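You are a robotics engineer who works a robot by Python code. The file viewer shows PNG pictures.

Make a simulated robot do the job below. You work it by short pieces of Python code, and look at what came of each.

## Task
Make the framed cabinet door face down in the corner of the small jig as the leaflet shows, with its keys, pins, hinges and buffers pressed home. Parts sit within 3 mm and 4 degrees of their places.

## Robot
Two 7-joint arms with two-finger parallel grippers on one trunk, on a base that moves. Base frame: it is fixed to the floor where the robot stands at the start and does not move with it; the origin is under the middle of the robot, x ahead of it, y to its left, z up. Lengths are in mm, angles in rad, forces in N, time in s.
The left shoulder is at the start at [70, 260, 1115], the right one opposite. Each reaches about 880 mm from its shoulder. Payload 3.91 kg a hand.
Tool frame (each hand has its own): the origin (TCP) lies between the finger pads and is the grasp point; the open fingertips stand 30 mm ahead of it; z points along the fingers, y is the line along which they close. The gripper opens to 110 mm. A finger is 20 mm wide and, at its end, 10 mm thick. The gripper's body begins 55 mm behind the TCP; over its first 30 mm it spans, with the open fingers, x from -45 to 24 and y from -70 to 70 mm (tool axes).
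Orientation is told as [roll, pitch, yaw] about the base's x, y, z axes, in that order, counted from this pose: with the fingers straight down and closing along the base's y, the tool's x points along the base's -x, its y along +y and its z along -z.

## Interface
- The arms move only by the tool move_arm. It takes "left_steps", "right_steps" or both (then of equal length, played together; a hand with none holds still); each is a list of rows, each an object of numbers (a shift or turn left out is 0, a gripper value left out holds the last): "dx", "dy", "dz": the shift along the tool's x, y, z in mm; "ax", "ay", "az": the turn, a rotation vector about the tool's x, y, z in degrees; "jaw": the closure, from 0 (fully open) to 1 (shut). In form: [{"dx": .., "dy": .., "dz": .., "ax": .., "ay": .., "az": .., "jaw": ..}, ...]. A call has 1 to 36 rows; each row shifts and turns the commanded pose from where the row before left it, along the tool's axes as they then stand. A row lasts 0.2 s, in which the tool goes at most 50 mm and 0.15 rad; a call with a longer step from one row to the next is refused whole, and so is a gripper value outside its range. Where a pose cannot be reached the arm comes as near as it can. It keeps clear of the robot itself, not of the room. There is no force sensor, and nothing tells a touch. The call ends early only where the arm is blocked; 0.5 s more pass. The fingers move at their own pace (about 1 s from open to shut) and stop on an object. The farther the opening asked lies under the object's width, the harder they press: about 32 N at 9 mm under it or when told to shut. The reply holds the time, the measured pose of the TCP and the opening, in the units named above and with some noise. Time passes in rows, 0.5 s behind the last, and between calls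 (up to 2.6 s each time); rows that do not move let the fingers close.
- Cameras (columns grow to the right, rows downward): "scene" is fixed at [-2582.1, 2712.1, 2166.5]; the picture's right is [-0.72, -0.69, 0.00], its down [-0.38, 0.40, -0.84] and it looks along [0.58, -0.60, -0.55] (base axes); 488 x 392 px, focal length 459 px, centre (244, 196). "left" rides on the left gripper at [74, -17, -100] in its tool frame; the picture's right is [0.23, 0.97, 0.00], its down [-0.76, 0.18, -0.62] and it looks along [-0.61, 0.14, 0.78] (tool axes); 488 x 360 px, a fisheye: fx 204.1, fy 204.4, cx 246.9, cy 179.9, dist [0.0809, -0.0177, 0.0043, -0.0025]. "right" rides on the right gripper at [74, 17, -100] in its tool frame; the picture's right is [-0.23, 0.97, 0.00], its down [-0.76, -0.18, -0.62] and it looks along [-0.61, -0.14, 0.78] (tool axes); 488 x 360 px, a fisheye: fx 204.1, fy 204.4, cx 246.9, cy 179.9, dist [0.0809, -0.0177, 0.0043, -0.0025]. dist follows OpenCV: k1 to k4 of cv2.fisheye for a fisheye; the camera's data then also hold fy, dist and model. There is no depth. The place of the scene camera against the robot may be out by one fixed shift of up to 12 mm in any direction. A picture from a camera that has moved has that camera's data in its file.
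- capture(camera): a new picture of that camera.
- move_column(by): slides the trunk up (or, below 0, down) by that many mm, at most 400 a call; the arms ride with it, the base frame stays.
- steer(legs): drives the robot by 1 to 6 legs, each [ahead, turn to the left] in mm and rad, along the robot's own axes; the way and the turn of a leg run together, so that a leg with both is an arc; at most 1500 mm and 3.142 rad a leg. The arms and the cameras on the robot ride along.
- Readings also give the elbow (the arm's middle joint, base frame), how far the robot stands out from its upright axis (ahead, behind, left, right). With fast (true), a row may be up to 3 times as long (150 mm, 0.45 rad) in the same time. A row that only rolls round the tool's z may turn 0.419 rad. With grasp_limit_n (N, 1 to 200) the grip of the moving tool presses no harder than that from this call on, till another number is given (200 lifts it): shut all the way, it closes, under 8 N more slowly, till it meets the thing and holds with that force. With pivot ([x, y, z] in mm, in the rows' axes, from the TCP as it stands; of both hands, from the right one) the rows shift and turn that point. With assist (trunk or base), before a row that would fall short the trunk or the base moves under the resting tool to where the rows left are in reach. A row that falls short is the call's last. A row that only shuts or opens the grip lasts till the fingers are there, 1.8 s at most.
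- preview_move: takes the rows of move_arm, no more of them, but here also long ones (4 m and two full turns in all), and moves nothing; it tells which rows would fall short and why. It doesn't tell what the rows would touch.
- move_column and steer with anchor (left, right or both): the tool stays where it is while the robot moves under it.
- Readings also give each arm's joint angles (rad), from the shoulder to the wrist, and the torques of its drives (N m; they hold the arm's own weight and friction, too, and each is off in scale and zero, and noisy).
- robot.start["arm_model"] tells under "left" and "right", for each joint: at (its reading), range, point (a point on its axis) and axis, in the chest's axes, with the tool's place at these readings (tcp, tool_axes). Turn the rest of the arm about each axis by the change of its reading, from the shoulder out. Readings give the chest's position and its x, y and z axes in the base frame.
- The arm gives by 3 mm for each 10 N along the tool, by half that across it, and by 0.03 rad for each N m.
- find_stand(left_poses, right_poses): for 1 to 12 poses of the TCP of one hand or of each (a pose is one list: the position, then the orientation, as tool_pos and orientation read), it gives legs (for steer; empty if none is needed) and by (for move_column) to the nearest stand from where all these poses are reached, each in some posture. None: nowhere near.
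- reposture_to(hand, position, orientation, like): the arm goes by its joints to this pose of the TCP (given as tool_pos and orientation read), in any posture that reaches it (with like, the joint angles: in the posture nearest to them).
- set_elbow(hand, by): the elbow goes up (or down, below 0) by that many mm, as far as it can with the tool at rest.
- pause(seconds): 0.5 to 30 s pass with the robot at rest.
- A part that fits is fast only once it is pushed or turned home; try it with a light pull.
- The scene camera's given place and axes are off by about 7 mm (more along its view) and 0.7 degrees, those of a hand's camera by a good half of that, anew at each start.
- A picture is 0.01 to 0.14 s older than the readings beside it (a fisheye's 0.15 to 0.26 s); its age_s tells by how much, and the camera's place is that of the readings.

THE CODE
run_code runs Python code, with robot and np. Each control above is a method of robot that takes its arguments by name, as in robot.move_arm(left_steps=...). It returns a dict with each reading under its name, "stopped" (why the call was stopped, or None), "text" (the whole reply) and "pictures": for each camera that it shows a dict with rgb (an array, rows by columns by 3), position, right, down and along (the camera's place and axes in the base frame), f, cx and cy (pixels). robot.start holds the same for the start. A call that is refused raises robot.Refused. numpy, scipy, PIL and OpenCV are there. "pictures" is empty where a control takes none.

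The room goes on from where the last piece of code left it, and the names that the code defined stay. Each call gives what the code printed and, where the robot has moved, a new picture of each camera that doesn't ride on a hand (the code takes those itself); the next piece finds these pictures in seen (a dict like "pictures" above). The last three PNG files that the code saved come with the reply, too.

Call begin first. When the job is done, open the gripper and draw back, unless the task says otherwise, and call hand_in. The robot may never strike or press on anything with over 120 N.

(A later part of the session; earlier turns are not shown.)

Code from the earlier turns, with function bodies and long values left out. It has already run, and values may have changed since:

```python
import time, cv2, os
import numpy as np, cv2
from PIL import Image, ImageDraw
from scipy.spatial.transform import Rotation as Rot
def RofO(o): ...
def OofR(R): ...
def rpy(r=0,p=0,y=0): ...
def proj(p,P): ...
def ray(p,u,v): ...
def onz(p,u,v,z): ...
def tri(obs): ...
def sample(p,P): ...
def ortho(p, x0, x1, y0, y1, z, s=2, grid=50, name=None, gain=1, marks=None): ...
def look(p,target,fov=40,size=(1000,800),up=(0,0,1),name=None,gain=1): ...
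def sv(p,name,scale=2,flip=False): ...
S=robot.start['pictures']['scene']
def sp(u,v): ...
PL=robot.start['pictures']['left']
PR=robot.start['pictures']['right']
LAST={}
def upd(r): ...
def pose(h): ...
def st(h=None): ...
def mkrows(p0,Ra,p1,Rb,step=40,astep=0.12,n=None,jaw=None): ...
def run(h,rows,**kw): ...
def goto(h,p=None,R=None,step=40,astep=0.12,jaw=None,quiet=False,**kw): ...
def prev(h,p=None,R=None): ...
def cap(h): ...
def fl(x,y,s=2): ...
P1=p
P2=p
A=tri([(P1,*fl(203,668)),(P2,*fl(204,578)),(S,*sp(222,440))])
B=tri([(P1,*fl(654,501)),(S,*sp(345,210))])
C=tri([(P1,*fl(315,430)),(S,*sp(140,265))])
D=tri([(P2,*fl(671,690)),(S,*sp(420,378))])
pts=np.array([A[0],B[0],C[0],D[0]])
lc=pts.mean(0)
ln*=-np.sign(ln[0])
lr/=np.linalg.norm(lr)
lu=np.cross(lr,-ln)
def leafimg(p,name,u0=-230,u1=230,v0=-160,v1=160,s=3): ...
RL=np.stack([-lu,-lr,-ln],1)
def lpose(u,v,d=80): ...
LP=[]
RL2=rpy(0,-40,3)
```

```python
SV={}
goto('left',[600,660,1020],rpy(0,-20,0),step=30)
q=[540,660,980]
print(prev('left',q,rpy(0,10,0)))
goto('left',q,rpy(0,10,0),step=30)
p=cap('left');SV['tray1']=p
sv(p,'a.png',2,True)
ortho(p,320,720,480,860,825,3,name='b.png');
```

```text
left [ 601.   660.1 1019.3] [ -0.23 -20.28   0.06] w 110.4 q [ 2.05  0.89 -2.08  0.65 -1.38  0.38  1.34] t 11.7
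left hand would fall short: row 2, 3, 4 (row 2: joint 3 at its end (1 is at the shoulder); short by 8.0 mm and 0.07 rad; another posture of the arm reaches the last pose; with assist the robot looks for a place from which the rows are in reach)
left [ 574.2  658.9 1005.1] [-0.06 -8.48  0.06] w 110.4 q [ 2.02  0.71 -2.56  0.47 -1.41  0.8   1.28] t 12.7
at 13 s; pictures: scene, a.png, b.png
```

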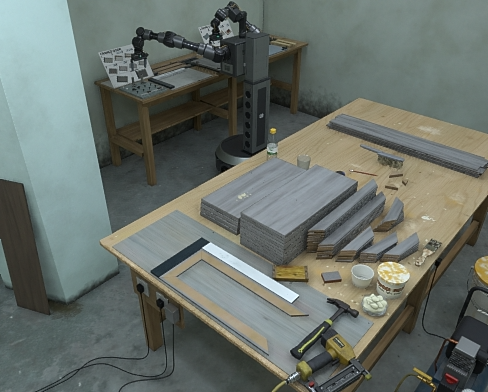

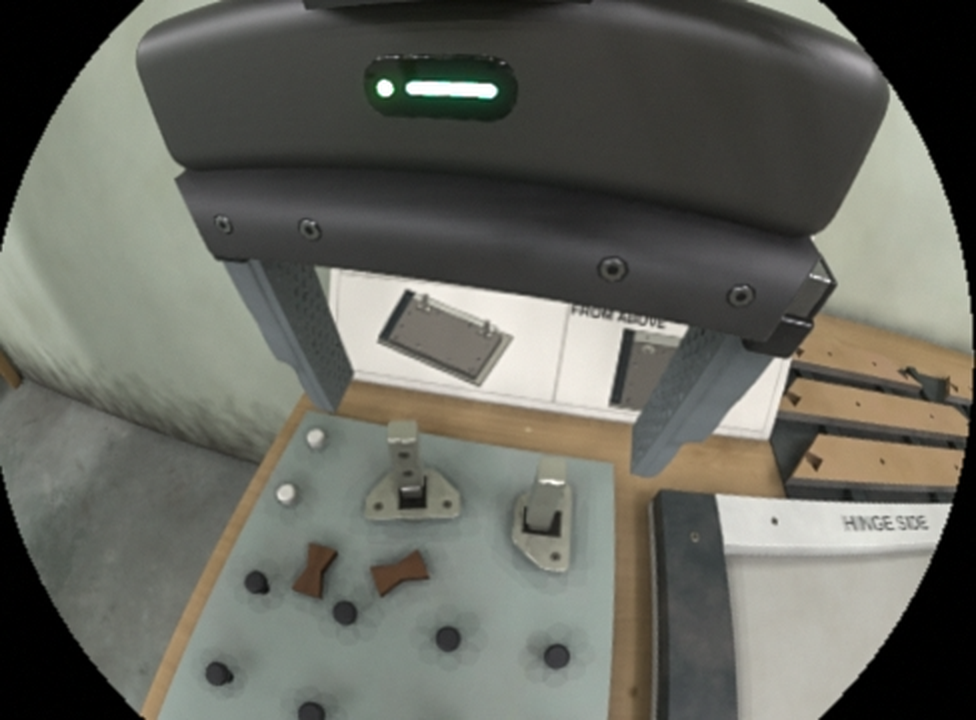

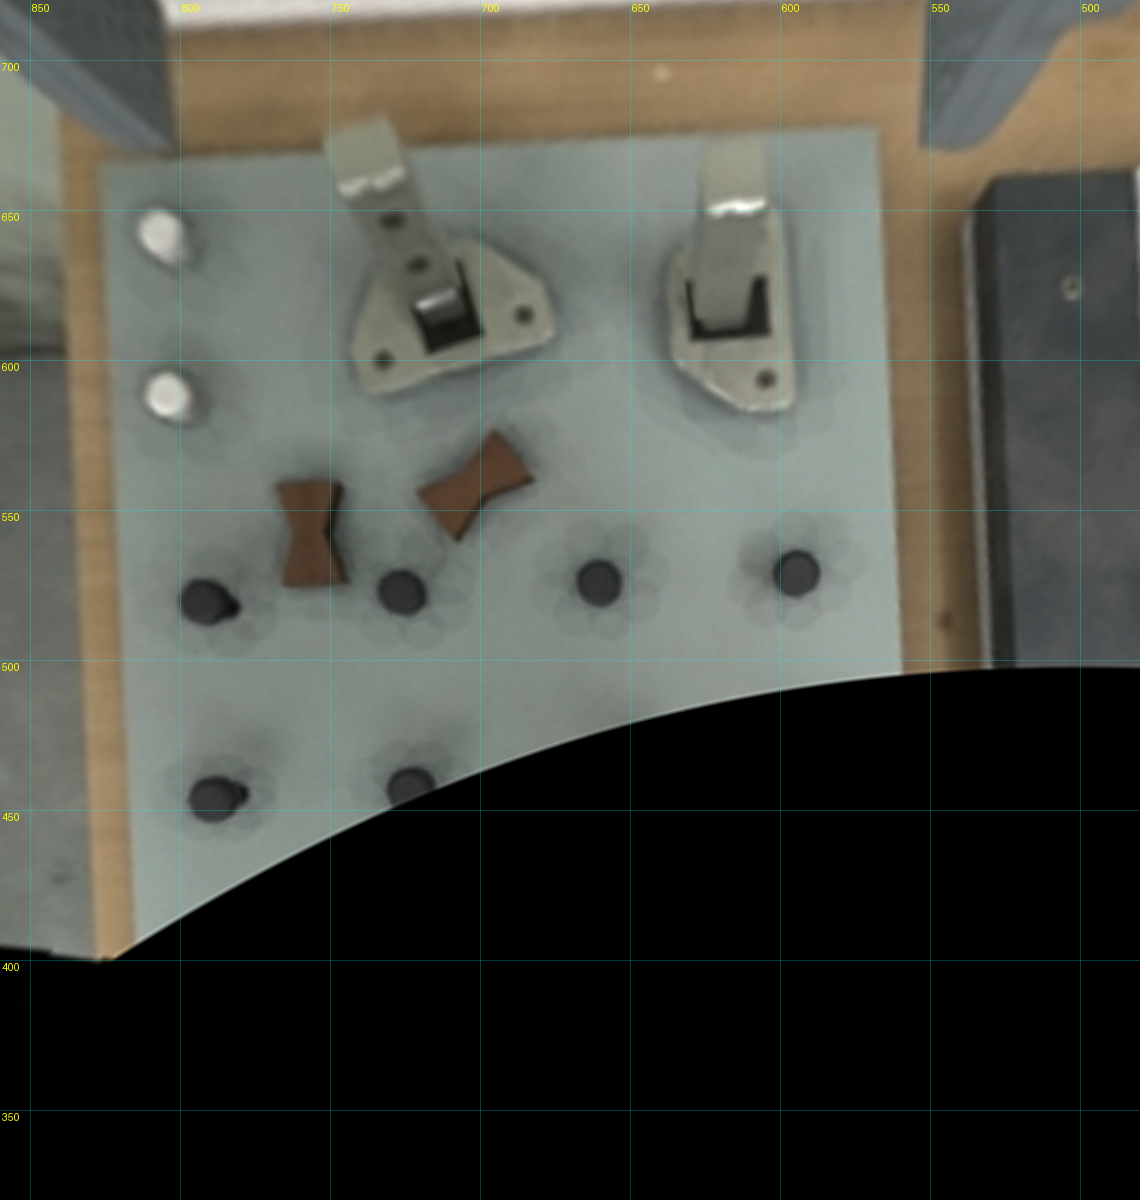

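```python
src3='''
from scipy.optimize import least_squares
AM=robot.start['arm_model']
def rodr(a,t):
    K=np.array([[0,-a[2],a[1]],[a[2],0,-a[0]],[-a[1],a[0],0]]);return np.eye(3)+np.sin(t)*K+(1-np.cos(t))*K@K
AMN={h:dict(ax=[np.array(a)/np.linalg.norm(a) for a in AM[h]['axis']],pt=np.array(AM[h]['point']),at=np.array(AM[h]['at']),rg=np.array(AM[h]['range']),tcp=np.array(AM[h]['tcp']),R=np.array(AM[h]['tool_axes']).T) for h in AM}
def fk(h,q,full=False):
    m=AMN[h];R=np.eye(3);t=np.zeros(3);P=[];Ax=[]
    for i in range(7):
        P.append(R@m['pt'][i]+t);Ax.append(R@m['ax'][i])
        Ri=rodr(m['ax'][i],q[i]-m['at'][i]);t=t+R@(m['pt'][i]-Ri@m['pt'][i]);R=R@Ri
    p=R@m['tcp']+t;Rt=R@m['R']
    if full: return p,Rt,np.array(P),np.array(Ax)
    return p,Rt
def chest(): return np.array(LAST['chest position']),np.array(LAST['chest axes']).T
def jac(h,q):
    p,R,P,Ax=fk(h,q,True);return np.vstack([np.cross(Ax,p-P).T,Ax.T])
def ik(h,p,R,q0,ch=None,it=80):
    c,Rc=ch if ch is not None else chest()
    p=Rc.T@(np.array(p)-c);R=Rc.T@R;q=np.array(q0,float);rg=AMN[h]['rg'];mid=rg.mean(1);hw=(rg[:,1]-rg[:,0])/2
    for i in range(it):
        pp,RR,P,Ax=fk(h,q,True);J=np.vstack([np.cross(Ax,pp-P).T/300,Ax.T])
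        e=np.r_[(p-pp)/300,Rot.from_matrix(R@RR.T).as_rotvec()]
        Ji=J.T@np.linalg.inv(J@J.T+1e-3*np.eye(6))
        mg=np.minimum(q-rg[:,0],rg[:,1]-q); g=-np.sign(q-mid)*np.exp(-mg/0.25)*0.3
        dq=Ji@e+((np.eye(7)-Ji@J)@g if i<it-10 else 0);dq*=min(1,0.4/np.abs(dq).max())
        q=np.clip(q+dq,rg[:,0],rg[:,1])
    pp,RR=fk(h,q);err=np.linalg.norm(pp-p)+300*Rot.from_matrix(R@RR.T).magnitude()
    return q,err,np.minimum(q-rg[:,0],rg[:,1]-q).min()
def iks(h,p,R,ch=None,n=12,seed=0):
    rs=np.random.RandomState(seed);rg=AMN[h]['rg'];out=[]
    for i in range(n):
        q,e,m=ik(h,p,R,rs.uniform(rg[:,0],rg[:,1]),ch)
        if e<2 and not any(np.abs(q-o[1]).max()<0.3 for o in out): out.append((m,q))
    return sorted(out,key=lambda o:-o[0])
'''
open('h3.py','w').write(src3); exec(src3)
c,Rc=chest();print(c)
pp,RR=fk('left',LAST['left_joint angles']);print(Rc@pp+c,np.degrees(OofR(Rc@RR)))
for h in AM:
    p,R,P,Ax=fk(h,np.zeros(7),True);print(h,p,R,P,Ax,sep='\n')
for zc in (1115,1250,1400):
  for tgt in ([500,660,870],[500,300,870]):
    print(zc,tgt)
    for m,q in iks('left',tgt,rpy(),(np.array([0,0,zc]),np.eye(3))): print('  ',round(m,2),q,fk('left',q,True)[2][3]+[0,0,zc])
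```

```text
[  -0.     0.2 1116.9]
[ 575.03  658.29 1005.71] [-0.03 -8.59 -0.02]
left
[  70.28  260.16 -878.01]
[[-1. -0.  0.]
 [-0.  1.  0.]
 [-0.  0. -1.]]
[[  69.9   187.5     0.1 ]
 [  69.9   259.9     0.1 ]
 [  69.95  259.99 -113.46]
 [ 101.04  260.04 -378.38]
 [  70.19  260.06 -610.49]
 [  70.21  260.09 -688.01]
 [  70.23  260.12 -743.01]]
[[ 0. -1. -0.]
 [ 1.  0.  0.]
 [-0. -0.  1.]
 [ 0. -1. -0.]
 [ 1.  0.  0.]
 [ 0. -1. -0.]
 [-0. -0.  1.]]
right
[  69.95 -260.3  -878.03]
[[-1.  0. -0.]
 [ 0.  1.  0.]
 [ 0.  0. -1.]]
[[  69.9  -188.      0.  ]
 [  69.91 -260.4    -0.02]
 [  69.95 -260.37 -113.53]
 [ 100.97 -260.32 -378.39]
 [  69.97 -260.29 -610.48]
 [  70.01 -260.23 -688.03]
 [  69.96 -260.3  -743.03]]
[[ 0. -1. -0.]
 [-1.  0. -0.]
 [ 0.  0. -1.]
 [-0. -1. -0.]
 [-1.  0. -0.]
 [-0. -1. -0.]
 [-0.  0. -1.]]
1115 [500, 660, 870]
   0.2 [-0.95  2.29  0.08  1.21 -0.71  0.69  1.94] [ 292.58  542.35 1236.96]
   0.17 [2.06 0.52 2.4  1.23 0.6  0.71 2.78] [ 361.72  466.12 1243.73]
   0.13 [ 1.93  1.03 -2.27  0.99 -1.34  0.36  1.52] [ 278.76  571.96 1171.82]
1115 [500, 300, 870]
1250 [500, 660, 870]
   0.35 [ 1.5   1.   -2.06  0.86 -1.12  0.32  1.51] [ 296.43  563.27 1220.6 ]
   0.13 [ 0.63  0.48  0.71  1.1  -0.35 -1.88 -0.49] [281.47 451.98 999.97]
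   0.06 [1.7  0.57 2.51 1.03 0.68 0.55 2.9 ] [ 379.14  479.87 1264.54]
1250 [500, 300, 870]
1400 [500, 660, 870]
   0.51 [ 0.63  0.54  0.55  0.54 -0.19 -1.34 -0.57] [ 278.17  467.69 1159.95]
   0.17 [ 1.08  0.69 -2.39  0.33 -0.56  0.76  1.82] [ 328.61  485.69 1237.9 ]
1400 [500, 300, 870]
   0.27 [ 0.25 -0.    0.2   1.48 -0.33 -1.74  0.13] [ 194.6   264.72 1041.43]
   0.26 [ 0.27  0.07 -0.1   1.46  0.56 -1.74 -0.48] [ 198.84  282.86 1043.63]
at 13 s; pictures: none, as the robot has not moved
```

```python
t0=time.time()
QN={'left':np.array([0.3,0.1,0,1.4,0,-1.7,0]),'right':np.array([0.3,0.1,0,1.4,0,-1.7,0])}
for zc in (1300,1360,1425):
  print(zc)
  ys=np.arange(-200,801,100)
  print('     ',ys)
  for x in (800,700,600,500,400,300):
    row=[]
    for y in ys:
        q,e,m=ik('left',[x,y,860],rpy(),QN['left'],(np.array([0,0,zc]),np.eye(3)),50)
        row.append('%5.2f'%m if e<2 else '  -  ')
    print(x,' '.join(row))
print(time.time()-t0)
```

```text
1300
      [-200 -100    0  100  200  300  400  500  600  700  800]
800   -     -     -     -     -     -     -     -     -     -     -  
700   -     -     -     -    0.34  0.46  0.15   -     -     -     -  
600   -     -    0.10  0.21  0.16  0.16  0.19  0.29  0.50   -     -  
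500   -    0.01  0.10  0.03  0.00   -    0.02  0.08  0.19  0.42   -  
400   -    0.07   -     -     -     -     -     -    0.05  0.20  0.49
300   -     -     -     -     -     -     -     -     -    0.09  0.30
1360
      [-200 -100    0  100  200  300  400  500  600  700  800]
800   -     -     -     -     -     -     -     -     -     -     -  
700   -     -     -     -     -     -     -     -     -     -     -  
600   -     -    0.12  0.24  0.34  0.34  0.38  0.49   -     -     -  
500   -    0.02  0.18  0.21  0.18  0.18  0.20  0.26  0.38  0.29   -  
400   -    0.11  0.16  0.12  0.11  0.11  0.12  0.16  0.23  0.39   -  
300   -    0.17  0.12  0.11  0.13  0.13  0.11  0.11  0.16  0.27  0.52
1425
      [-200 -100    0  100  200  300  400  500  600  700  800]
800   -     -     -     -     -     -     -     -     -     -     -  
700   -     -     -     -     -     -     -     -     -     -     -  
600   -     -     -    0.26  0.36  0.46  0.58  0.15   -     -     -  
500   -    0.01  0.18  0.29  0.37  0.39  0.41  0.48  0.64   -     -  
400   -    0.11  0.27  0.33  0.32  0.32  0.33  0.36  0.44  0.65   -  
300   -    0.21  0.33  0.32  0.34  0.34  0.33  0.32  0.36  0.49   -  
4.562280893325806
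at 13 s; pictures: none, as the robot has not moved
```

```python
r=upd(robot.move_column(by=280));print(r['stopped']);st()
for h,tg in (('right',[450,-200,1080]),('left',[480,420,1080])):
    sols=iks(h,tg,rpy(0,-10,0),n=15)
    for m,q in sols: print(h,round(m,2),q)
    print(ik(h,tg,rpy(0,-10,0),QN[h]))
```

```text
None
left [ 575.7  658.5 1281.7] [-0.06 -8.37  0.06] w 110.4 q [ 2.01  0.7  -2.58  0.44 -1.42  0.83  1.27] t 16.3
right [ 312.5   50.4 1367.5] [ 0.06  0.   -0.06] w 109.6 q [ 2.21 -0.1  -1.33  1.93 -1.46  0.65 -2.57] t 16.3
(array([ 0.37,  0.16, -0.41,  2.22,  0.31, -2.01,  0.16]), np.float64(172.6356743554794), np.float64(0.0))
left 0.33 [ 1.75  1.06 -2.03  1.95 -1.14 -0.16  2.42]
left 0.08 [ 1.94 -0.07  2.35  1.98  0.79 -0.09  2.92]
(array([ 0.38,  0.16,  0.34,  2.01,  0.13, -2.01, -0.46]), np.float64(127.81219830970936), np.float64(0.0))
at 16 s; pictures: scene
```

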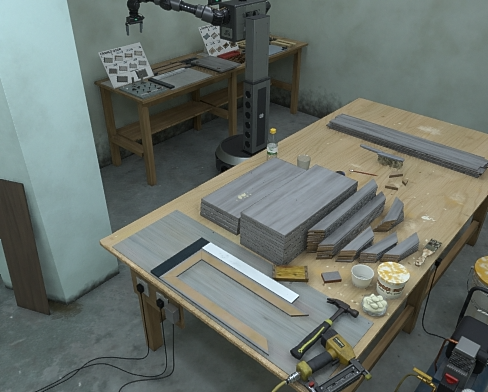

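```python
QB={'left':np.array([1.4,1.0,-1.9,1.4,-1.1,0,1.9]),'right':np.array([1.4,1.0,1.9,1.4,-1.1,0,-1.9])}
print(AMN['right']['ax'])
def rmap(h,q0,z,zc,R=None,ys=np.arange(-200,801,100),xs=(700,600,500,400,300)):
  print(h,'z',z,'zc',zc);print('   ',' '.join('%5d'%y for y in ys))
  for x in xs:
    row=[]
    for y in ys:
        q,e,m=ik(h,[x,y,z],rpy() if R is None else R,q0,(np.array([0,0,zc]),np.eye(3)),50)
        row.append('%5.2f'%m if e<2 else '  -  ')
    print(x,' '.join(row))
for zc in (1200,1300,1400):
    for z in (860,980):
        rmap('left',QB['left'],z,zc)
rmap('left',QN['left'],980,1425)
```

```text
[array([ 0., -1., -0.]), array([ 0.59,  0.  , -0.81]), array([0.8 , 0.1 , 0.59]), array([-0.56, -0.23,  0.8 ]), array([0.67, 0.44, 0.6 ]), array([-0.55,  0.84,  0.  ]), array([ 0.,  0., -1.])]
left z 860 zc 1200
     -200  -100     0   100   200   300   400   500   600   700   800
700   -     -     -     -    0.09  0.12   -     -     -     -     -  
600   -     -    0.22  0.27  0.32  0.33  0.33  0.31  0.16   -     -  
500   -    0.05   -     -    0.10  0.31  0.32  0.30  0.29  0.30   -  
400   -     -     -     -     -    0.06  0.28  0.24  0.21  0.23  0.16
300   -     -     -     -     -     -    0.08  0.15  0.20  0.20  0.21
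left z 980 zc 1200
     -200  -100     0   100   200   300   400   500   600   700   800
700   -     -     -     -    0.11  0.11   -     -     -     -     -  
600   -     -    0.21  0.23  0.28  0.28  0.24  0.19  0.06   -     -  
500   -     -     -     -    0.01  0.24  0.22  0.16  0.11  0.08   -  
400   -     -     -     -     -     -    0.17  0.04   -     -     -  
300   -     -     -     -     -     -     -     -    0.47  0.43   -  
left z 860 zc 1300
     -200  -100     0   100   200   300   400   500   600   700   800
700   -     -     -     -     -     -     -     -     -     -     -  
600   -     -    0.11  0.31  0.36  0.39  0.41  0.42   -     -     -  
500   -    0.04  0.14  0.15  0.26  0.38  0.41  0.43  0.44  0.22   -  
400   -     -     -     -     -    0.26  0.40  0.43  0.45  0.47  0.08
300   -     -     -     -     -    0.04  0.31  0.47  0.54  0.55  0.55
left z 980 zc 1300
     -200  -100     0   100   200   300   400   500   600   700   800
700   -     -     -     -    0.12  0.15   -     -     -     -     -  
600   -     -    0.23  0.27  0.31  0.32  0.32  0.29  0.17   -     -  
500   -    0.02   -     -    0.08  0.29  0.30  0.27  0.25  0.26   -  
400   -     -     -     -     -    0.04  0.26  0.20  0.17  0.18  0.14
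300   -     -     -     -     -     -    0.04  0.08  0.14  0.14  0.13
left z 860 zc 1400
     -200  -100     0   100   200   300   400   500   600   700   800
700   -     -     -     -     -     -     -     -     -     -     -  
600   -     -     -    0.25  0.44  0.47  0.53  0.03   -     -     -  
500   -     -    0.28  0.33  0.40  0.47  0.52  0.56  0.61   -     -  
400   -    0.12  0.15  0.16  0.30  0.46  0.54  0.61  0.65  0.64   -  
300   -     -     -     -    0.07  0.42  0.60  0.73  0.79  0.80  0.34
left z 980 zc 1400
     -200  -100     0   100   200   300   400   500   600   700   800
700   -     -     -     -     -     -     -     -     -     -     -  
600   -     -    0.14  0.30  0.35  0.38  0.39  0.40   -     -     -  
500   -    0.06  0.10  0.11  0.22  0.37  0.39  0.40  0.41  0.28   -  
400   -     -     -     -     -    0.21  0.37  0.39  0.41  0.42  0.11
300   -     -     -     -     -     -    0.26  0.41  0.47  0.49  0.49
left z 980 zc 1425
     -200  -100     0   100   200   300   400   500   600   700   800
700   -     -     -     -    0.34  0.46   -     -     -     -     -  
600   -     -    0.10  0.22  0.18  0.17  0.21  0.30  0.51   -     -  
500   -    0.01  0.11  0.04  0.01  0.01  0.04  0.10  0.21  0.44   -  
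400   -    0.08   -     -     -     -     -     -    0.07  0.21  0.46
300   -    0.00   -     -     -     -     -     -     -    0.10  0.32
at 16 s; pictures: none, as the robot has not moved
```

```python
QB['right']=QB['left'].copy()
def repo(h,p,R,q0=None):
    q,e,m=ik(h,p,R,QB[h] if q0 is None else q0);print('ik',q,round(e,2),round(m,2))
    r=upd(robot.reposture_to(hand=h,position=[float(v) for v in p],orientation=[float(v) for v in OofR(R)],like=[float(v) for v in q]))
    if r['stopped']: print('STOPPED',r['stopped'])
    st(h);return r
repo('right',[520,-280,1080],rpy(0,-5,0))
repo('left',[560,330,1060],rpy(0,-5,0))
p=cap('left');SV['L1']=p;sv(p,'a.png',2,True)
p=cap('right');SV['R1']=p;sv(p,'b.png',2,True)
ortho(SV['L1'],300,1000,-300,700,835,1.4,name='c.png');
```

```text
ik [ 1.74  0.65 -2.05  1.85 -1.14 -0.05  2.75] 0.0 0.26
right [ 521.4 -280.1 1078.1] [-0.06 -5.04  0.11] w 109.6 q [ 1.7   0.66 -1.98  1.84 -1.2  -0.07  2.73] t 22.4
ik [ 1.69  0.69 -2.04  1.63 -1.12 -0.    2.5 ] 0.0 0.35
left [ 560.3  330.7 1058.2] [ 0.23 -4.98 -0.11] w 110.4 q [ 1.65  0.69 -1.99  1.62 -1.15 -0.02  2.49] t 25.0
at 25 s; pictures: scene, a.png, b.png, c.png
```

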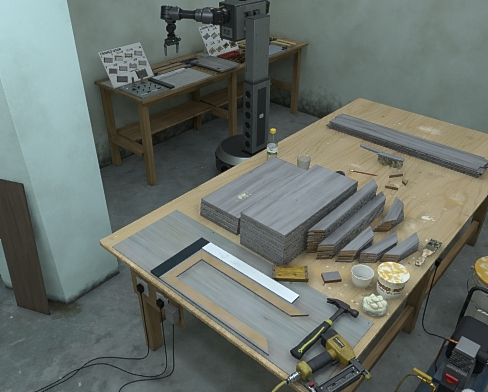

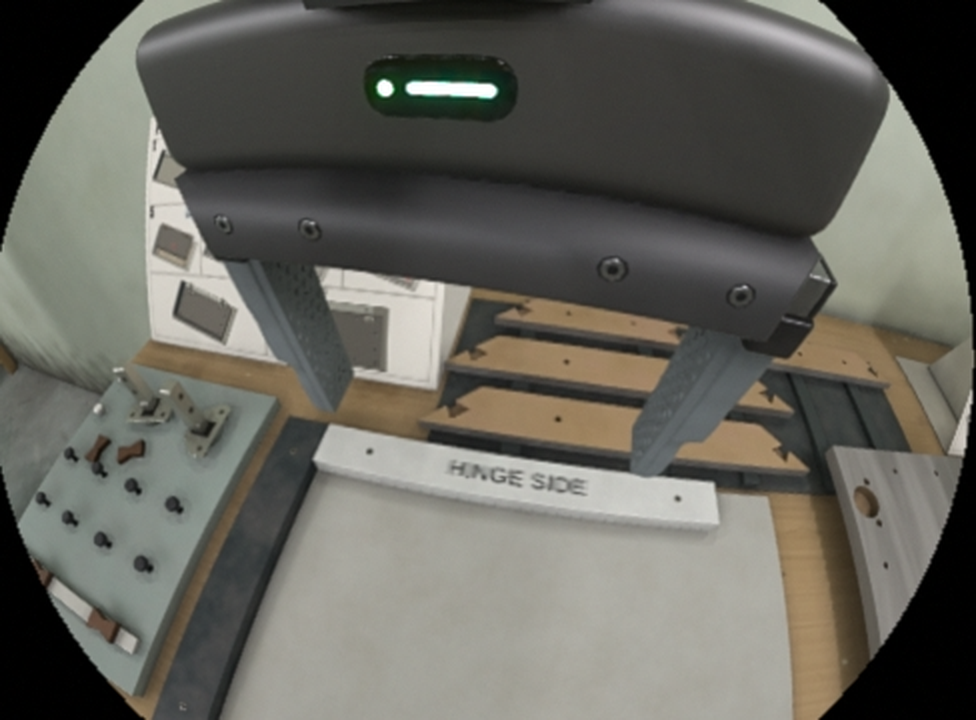

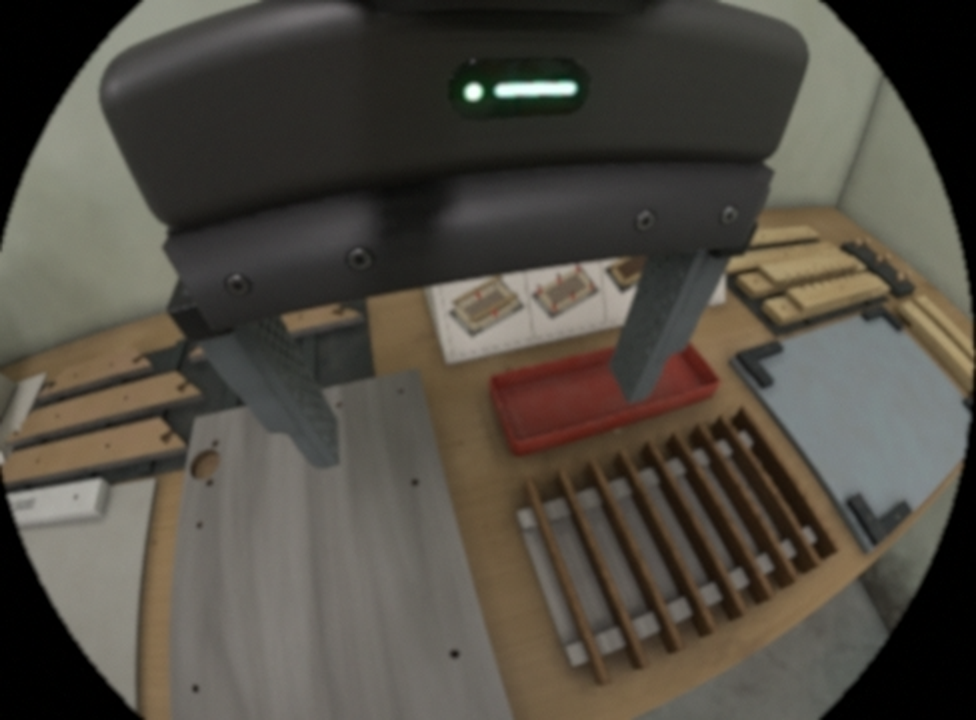

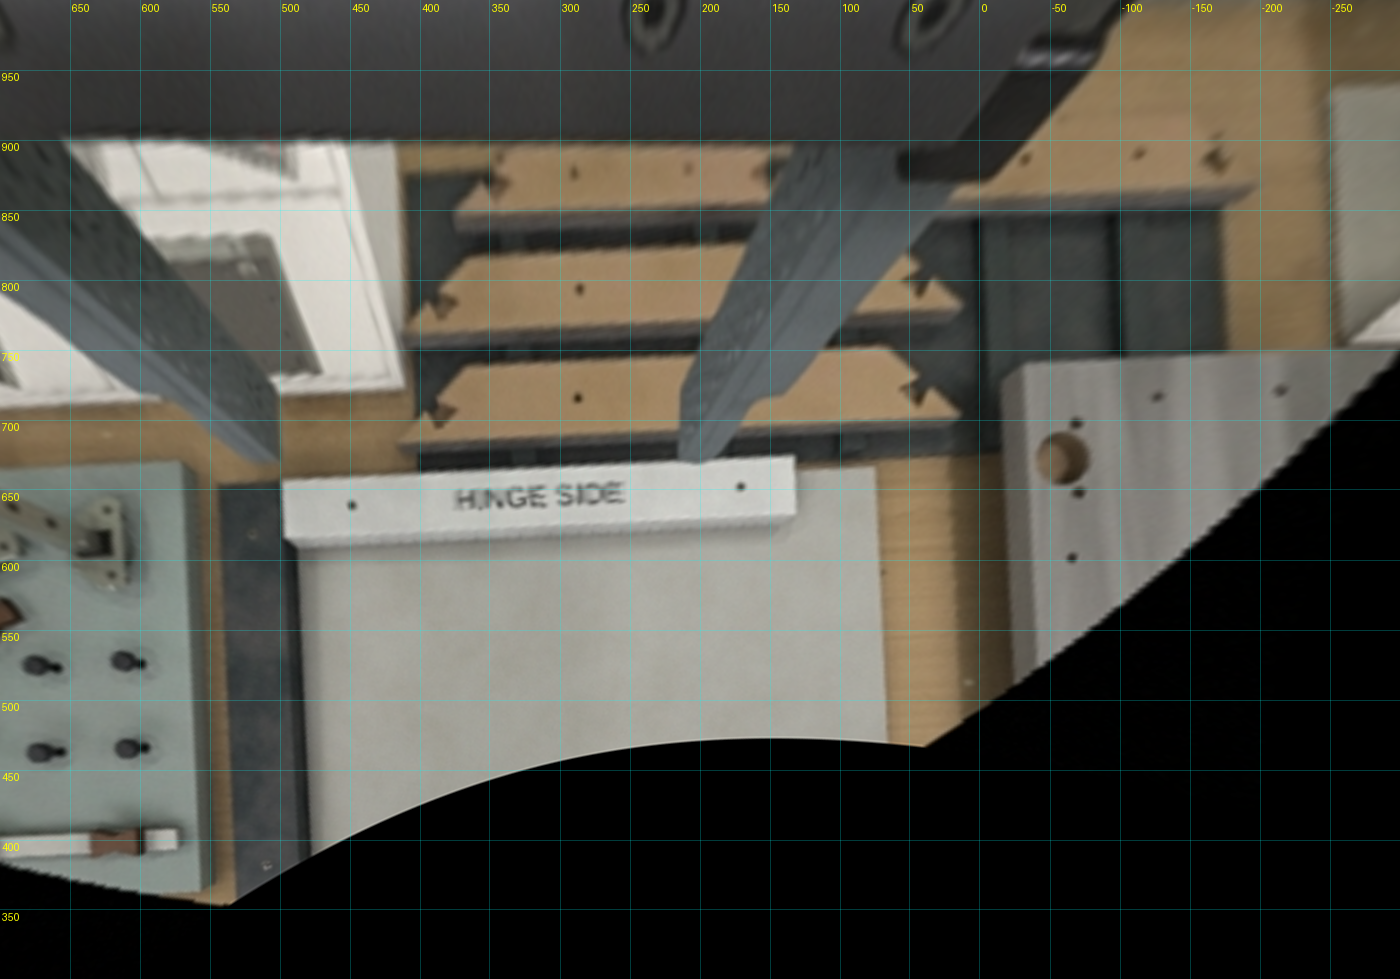

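```python
def sgo(h,p,R=None,**kw):
    t=prev(h,p,R)
    if 'every row' not in t: print('NOT:',t);return False
    goto(h,p,R,**kw);return True
sgo('left',[690,260,1080],rpy(0,-15,0))
p=cap('left');SV['L2']=p;sv(p,'a.png',2,True)
ortho(p,560,1000,-250,500,845,1.8,name='b.png');
sgo('left',[600,80,1050],rpy(0,-15,-20))
p=cap('left');SV['L3']=p;sv(p,'c.png',2,True)
```

```text
left [ 690.4  260.3 1081.2] [  0.06 -14.95  -0.23] w 110.4 q [ 1.64  0.39 -2.    1.15 -1.04  0.04  2.38] t 26.4
left [ 599.2   76.7 1050.1] [ -0.11 -15.18 -19.82] w 110.4 q [ 1.59  0.19 -1.93  1.46 -1.06 -0.15  2.49] t 28.0
at 28 s; pictures: scene, a.png, b.png, c.png
```

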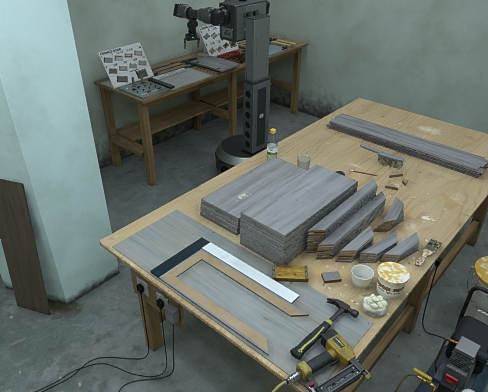

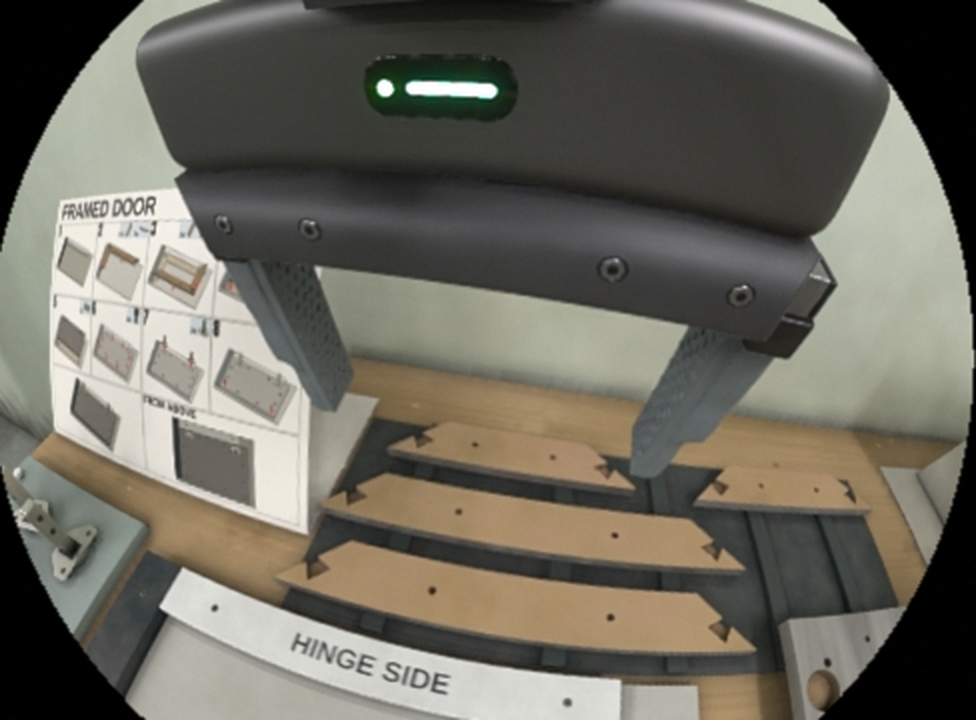

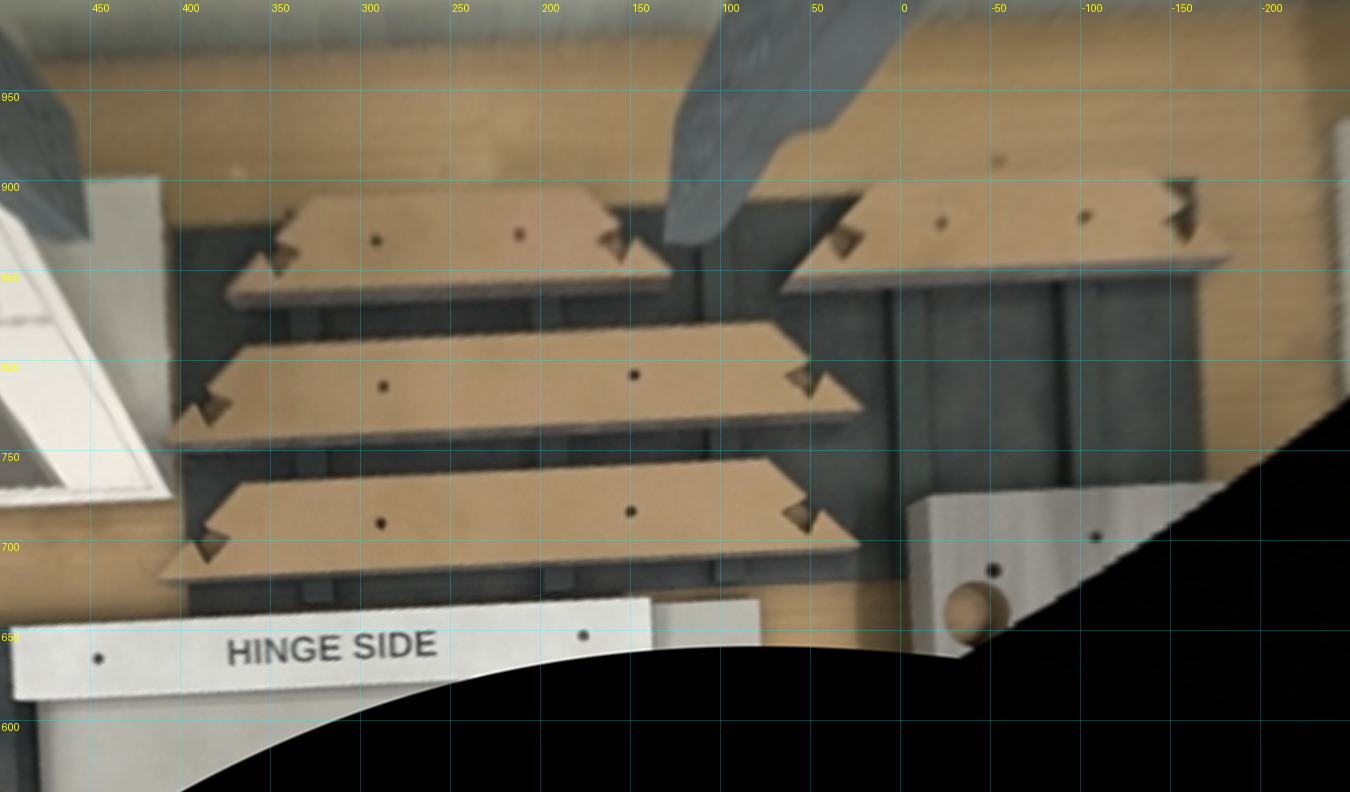

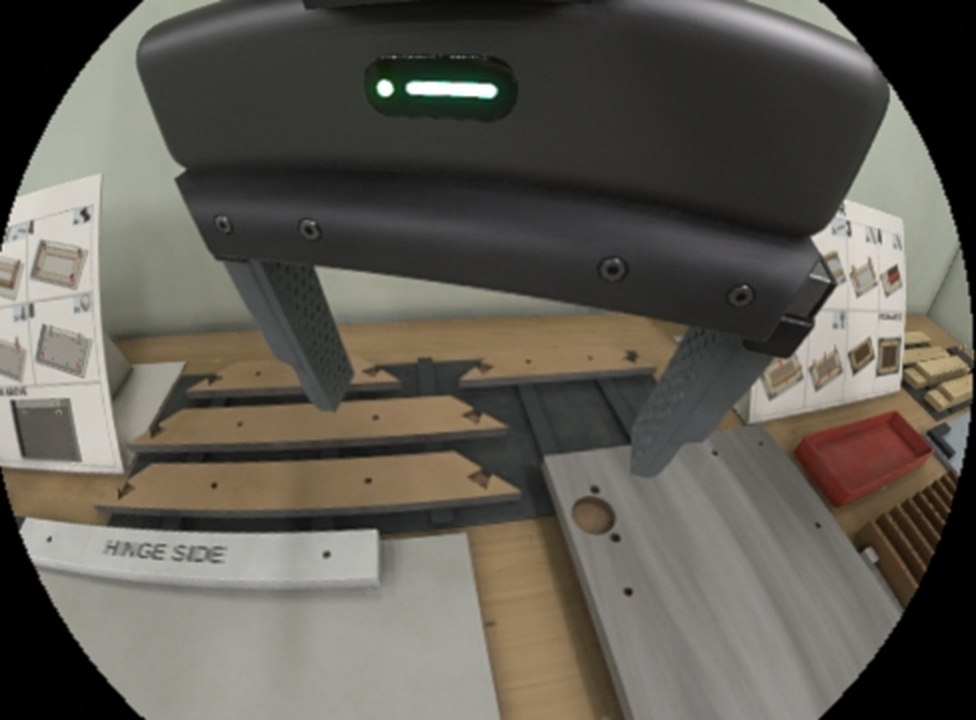

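```python
A=[];Q=[];C=[]
for i in range(8):
    r=upd(robot.pause(seconds=0.5));p=cap('left');p2=cap('left')
    A.append(r['left_tool_pos']+list(np.degrees(r['left_orientation']))+r['chest position']+r['robot x, y, heading']);Q.append(r['left_joint angles']+r['left_joint torques']);C.append(np.r_[p['position'],p['along']*100,p2['position']])
print(np.array(A));print(np.array(A).std(0));print(np.array(Q).std(0)*np.r_[[1000]*7,[1]*7]);print(np.array(C));print(np.array(C).std(0))
print(r['text'])
```

```text
[[ 599.     76.8  1049.9    -0.11  -15.07  -19.82    0.2    -0.8  1391.3    -1.4     0.6     0.  ]
 [ 599.1    77.2  1050.     -0.11  -15.18  -19.82    0.2    -0.4  1391.3    -1.4     0.6     0.  ]
 [ 598.3    76.9  1050.     -0.17  -15.18  -19.82    0.2    -0.2  1391.3    -1.4     0.6     0.  ]
 [ 598.3    76.9  1049.9    -0.17  -15.18  -19.82    0.2    -0.2  1391.3    -1.4     0.6     0.  ]
 [ 598.3    76.9  1049.9    -0.17  -15.18  -19.82    0.2    -0.2  1391.3    -1.4     0.6     0.  ]
 [ 598.3    76.9  1049.9    -0.17  -15.18  -19.82    0.2    -0.3  1391.3    -1.4     0.6     0.  ]
 [ 598.3    76.9  1049.9    -0.17  -15.18  -19.82    0.2    -0.3  1391.3    -1.4     0.6     0.  ]
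 [ 598.3    76.9  1049.9    -0.17  -15.18  -19.82    0.2    -0.3  1391.3    -1.4     0.6     0.  ]]
[0.33 0.11 0.04 0.02 0.04 0.   0.   0.19 0.   0.   0.   0.  ]
[0.   0.   0.   0.   0.   0.   0.   0.12 0.24 0.12 0.11 0.03 0.03 0.02]
[[ 504.3    92.5  1128.2    79.1   -13.55  -59.66  504.3    92.5  1128.2 ]
 [ 503.7    93.7  1127.4    78.96  -13.69  -59.82  503.7    93.7  1127.4 ]
 [ 503.8    93.8  1127.4    78.96  -13.69  -59.82  503.8    93.8  1127.4 ]
 [ 503.8    93.8  1127.4    78.96  -13.69  -59.82  503.8    93.8  1127.4 ]
 [ 503.8    93.8  1127.4    78.96  -13.69  -59.82  503.8    93.8  1127.4 ]
 [ 503.8    93.8  1127.4    78.96  -13.69  -59.82  503.8    93.8  1127.4 ]
 [ 503.8    93.8  1127.4    78.96  -13.69  -59.82  503.8    93.8  1127.4 ]
 [ 503.8    93.8  1127.4    78.96  -13.69  -59.82  503.8    93.8  1127.4 ]]
[0.17 0.43 0.26 0.05 0.05 0.05 0.17 0.43 0.26]
clock: 32.1
left_tool_pos: [598.3, 76.9, 1049.9]
left_orientation: [-0.003, -0.265, -0.346]
left_grip_width: 110.4
left_joint angles: [1.59, 0.19, -1.929, 1.457, -1.059, -0.152, 2.492]
left_joint torques: [23.74, -0.07, 7.52, -1.38, 0.35, -0.23, 0.08]
left_elbow: [447.7, 303.3, 1388.3]
right_tool_pos: [520.7, -280.4, 1079.3]
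right_orientation: [-0.001, -0.088, 0.004]
right_grip_width: 109.6
right_joint angles: [1.71, 0.66, -1.979, 1.845, -1.197, -0.061, 2.733]
right_joint torques: [28.24, -0.96, 9.18, -0.55, 0.28, -0.02, -0.01]
right_elbow: [387.0, -468.0, 1424.6]
trunk travel left (down, up): [-905.0, 35.0]
robot x, y, heading: [-1.4, 0.6, 0.001]
stands out: [637.0, 284.0, 378.0, 547.0]
chest position: [0.2, -0.3, 1391.3]
chest axes: [[1.0, 0.0, -0.0002], [0.0, 1.0, 0.0001], [0.0002, -0.0001, 1.0]]
at 32 s; pictures: scene
```

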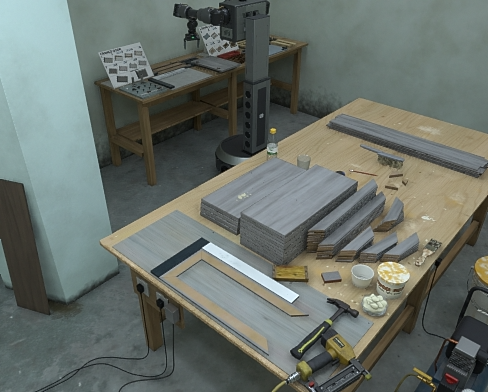

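```python
print('leg',tri([(PL,243/2,115/2),(PR,394/2,187/2)]), onz(PL,247/2,108/2,0),onz(PR,393/2,178/2,0),onz(PR,400/2,205/2,0))
print('leg L',onz(PL,588/2,152/2,0),onz(PR,735/2,98/2,0))
a=ortho(PR,-100,700,-600,500,0,1,grid=100,name='a.png',gain=1.5)
ortho(PR,230,700,-420,250,865,2,name='b.png',gain=1.3);
print([onz(S,*sp(u,v),z) for u,v,z in [(290,705,250),(290,705,200),(700,548,250),(700,548,200)]])
```

```text
leg (array([ 471.66, -299.65,  -47.03]), [6.78, 6.78]) [ 434.87 -256.74    0.  ] [ 443.02 -280.63    0.  ] [ 526.89 -287.4     0.  ]
leg L [391.1  760.17   0.  ] [390.29 737.98   0.  ]
[array([876.93, 685.98, 250.  ]), array([967.17, 633.12, 200.  ]), array([ 879.97, -350.62,  250.  ]), array([ 970.3 , -430.52,  200.  ])]
at 32 s; pictures: a.png, b.png
```

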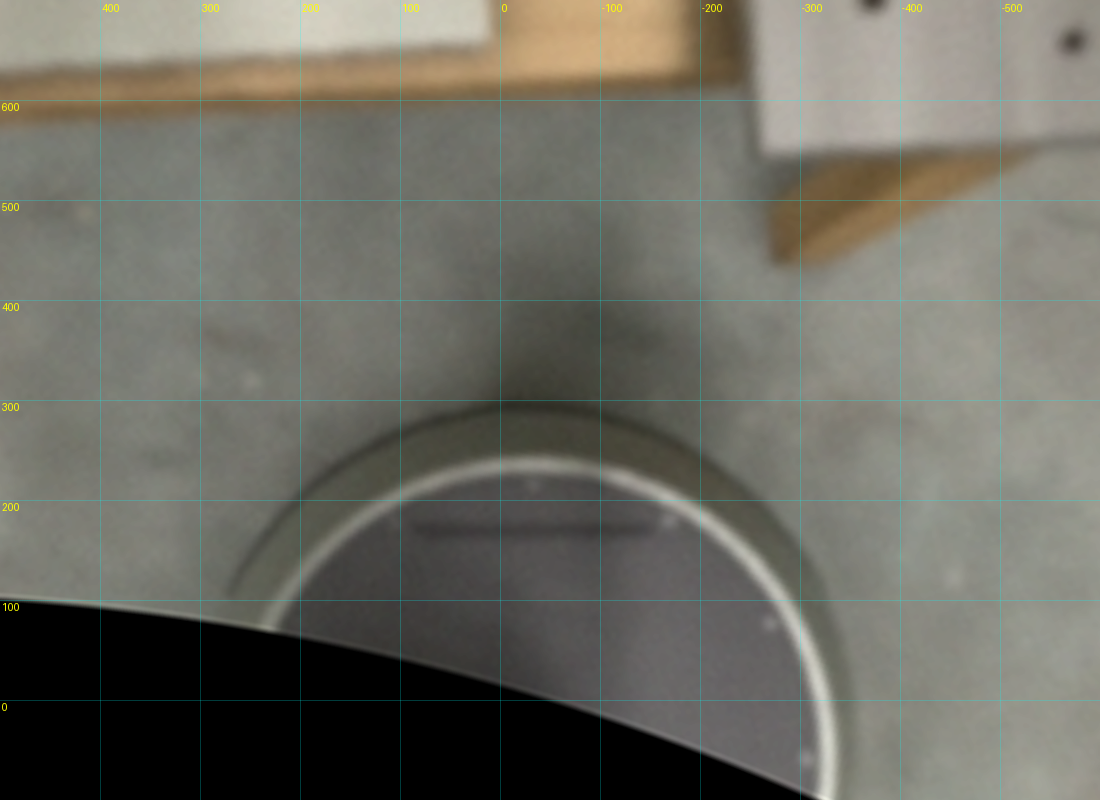

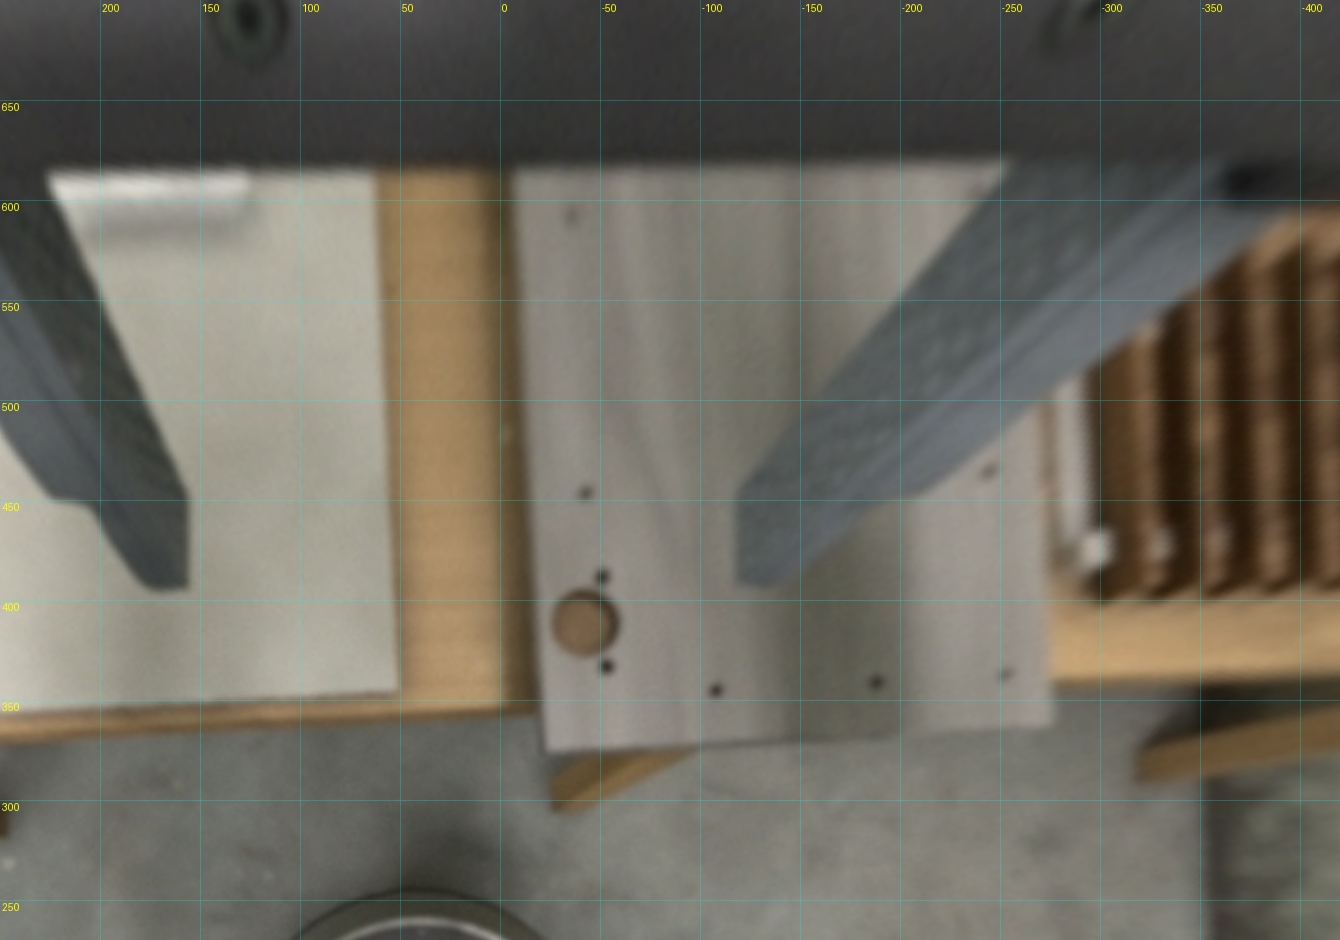

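```python
sgo('right',[430,-420,1080],rpy(0,-5,0))
sgo('left',[520,300,1050],rpy(0,-5,0))
r=upd(robot.steer(legs=[[170,0]]));print(r['text'])
```

```text
right [ 429.1 -420.7 1080.2] [ 0.   -5.1  -0.34] w 109.6 q [ 1.74  1.12 -2.02  2.07 -1.23 -0.14  2.5 ] t 34.3
left [ 522.   300.6 1051.5] [-0.17 -5.27  0.46] w 110.4 q [ 1.61  0.7  -1.96  1.79 -1.16 -0.13  2.64] t 36.1
clock: 38.0
left_tool_pos: [692.8, 301.8, 1050.7]
left_orientation: [-0.002, -0.088, 0.004]
left_grip_width: 110.4
left_joint angles: [1.611, 0.705, -1.96, 1.791, -1.164, -0.127, 2.642]
left_joint torques: [20.32, -0.67, 7.3, -0.54, 0.02, 0.03, 0.03]
left_elbow: [549.2, 485.0, 1401.3]
right_tool_pos: [599.7, -419.9, 1078.9]
right_orientation: [0.0, -0.085, -0.005]
right_grip_width: 109.6
right_joint angles: [1.759, 1.112, -2.063, 2.07, -1.194, -0.148, 2.494]
right_joint torques: [19.97, -2.97, 9.09, -0.25, 0.17, 0.06, -0.06]
right_elbow: [431.6, -590.3, 1423.8]
trunk travel left (down, up): [-911.0, 29.0]
robot x, y, heading: [172.2, 1.4, 0.001]
stands out: [564.0, 284.0, 562.0, 665.0]
chest position: [172.2, -0.3, 1401.4]
chest axes: [[1.0, -0.0003, -0.0023], [0.0003, 1.0, 0.0001], [0.0023, -0.0001, 1.0]]
at 38 s; pictures: scene
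```

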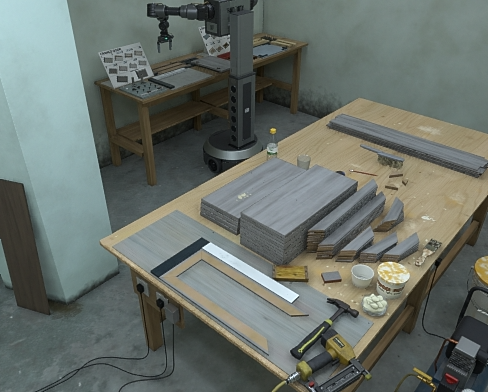

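```python
CAL=[]
def shot(h,tag=None):
    p=cap(h);p=dict(p);p['tp'],p['tR']=pose(h);p['q']=np.array(LAST[h+'_joint angles']);p['ch']=chest();p['hand']=h;p['w']=LAST[h+'_grip_width']
    if tag: SV[tag]=p
    return p
for q,R in [([740,220,980],rpy(0,0,0)),([760,200,950],rpy(0,0,-45)),([750,190,940],rpy(0,0,-90)),([740,200,960],rpy(0,0,-135)),([730,220,950],rpy(0,0,-180)),([740,240,960],rpy(0,0,-225)),([750,230,950],rpy(0,0,-270))]:
    if sgo('left',q,R,astep=0.14):
        upd(robot.pause(seconds=0.5));CAL.append(shot('left'))
ims=[ortho(p,620,920,0,450,845,1.1,grid=0) for p in CAL]
def sheet(ims,name,nc=3):
    w=max(i.width for i in ims);h=max(i.height for i in ims);nr=-(-len(ims)//nc)
    S_=Image.new('RGB',(w*min(nc,len(ims)),h*nr))
    for k,i in enumerate(ims): S_.paste(i,((k%nc)*w,(k//nc)*h))
    S_.save(name)
sheet(ims,'a.png')
```

```text
left [738.6 218.9 982.5] [-0.06  0.    0.11] w 110.4 q [ 1.46  0.39 -1.96  1.35 -1.13 -0.01  2.55] t 39.1
left [760.1 202.  950.3] [  0.06   0.11 -44.86] w 110.4 q [ 1.45  0.26 -2.12  1.17 -0.99  0.1   1.76] t 41.2
left [748.9 189.6 938.6] [ -0.06   0.17 -90.01] w 110.4 q [ 1.48  0.23 -2.21  1.23 -0.92  0.12  1.07] t 43.2
left [739.1 200.5 960.8] [   0.17    0.17 -135.16] w 110.4 q [ 1.53  0.29 -2.19  1.35 -0.94  0.09  0.31] t 45.4
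left [730.4 220.1 948.4] [  0.11  -0.29 179.91] w 110.4 q [ 1.51  0.33 -2.21  1.36 -0.91  0.08 -0.5 ] t 47.6
left [741.2 241.5 961.6] [  0.06   0.17 134.47] w 110.4 q [ 1.53  0.37 -2.2   1.35 -0.93  0.09 -1.34] t 49.7
left [750.  229.1 951.4] [-0.11 -0.06 89.9 ] w 110.4 q [ 1.5   0.32 -2.22  1.27 -0.91  0.12 -2.13] t 51.8
at 52 s; pictures: scene, a.png
```

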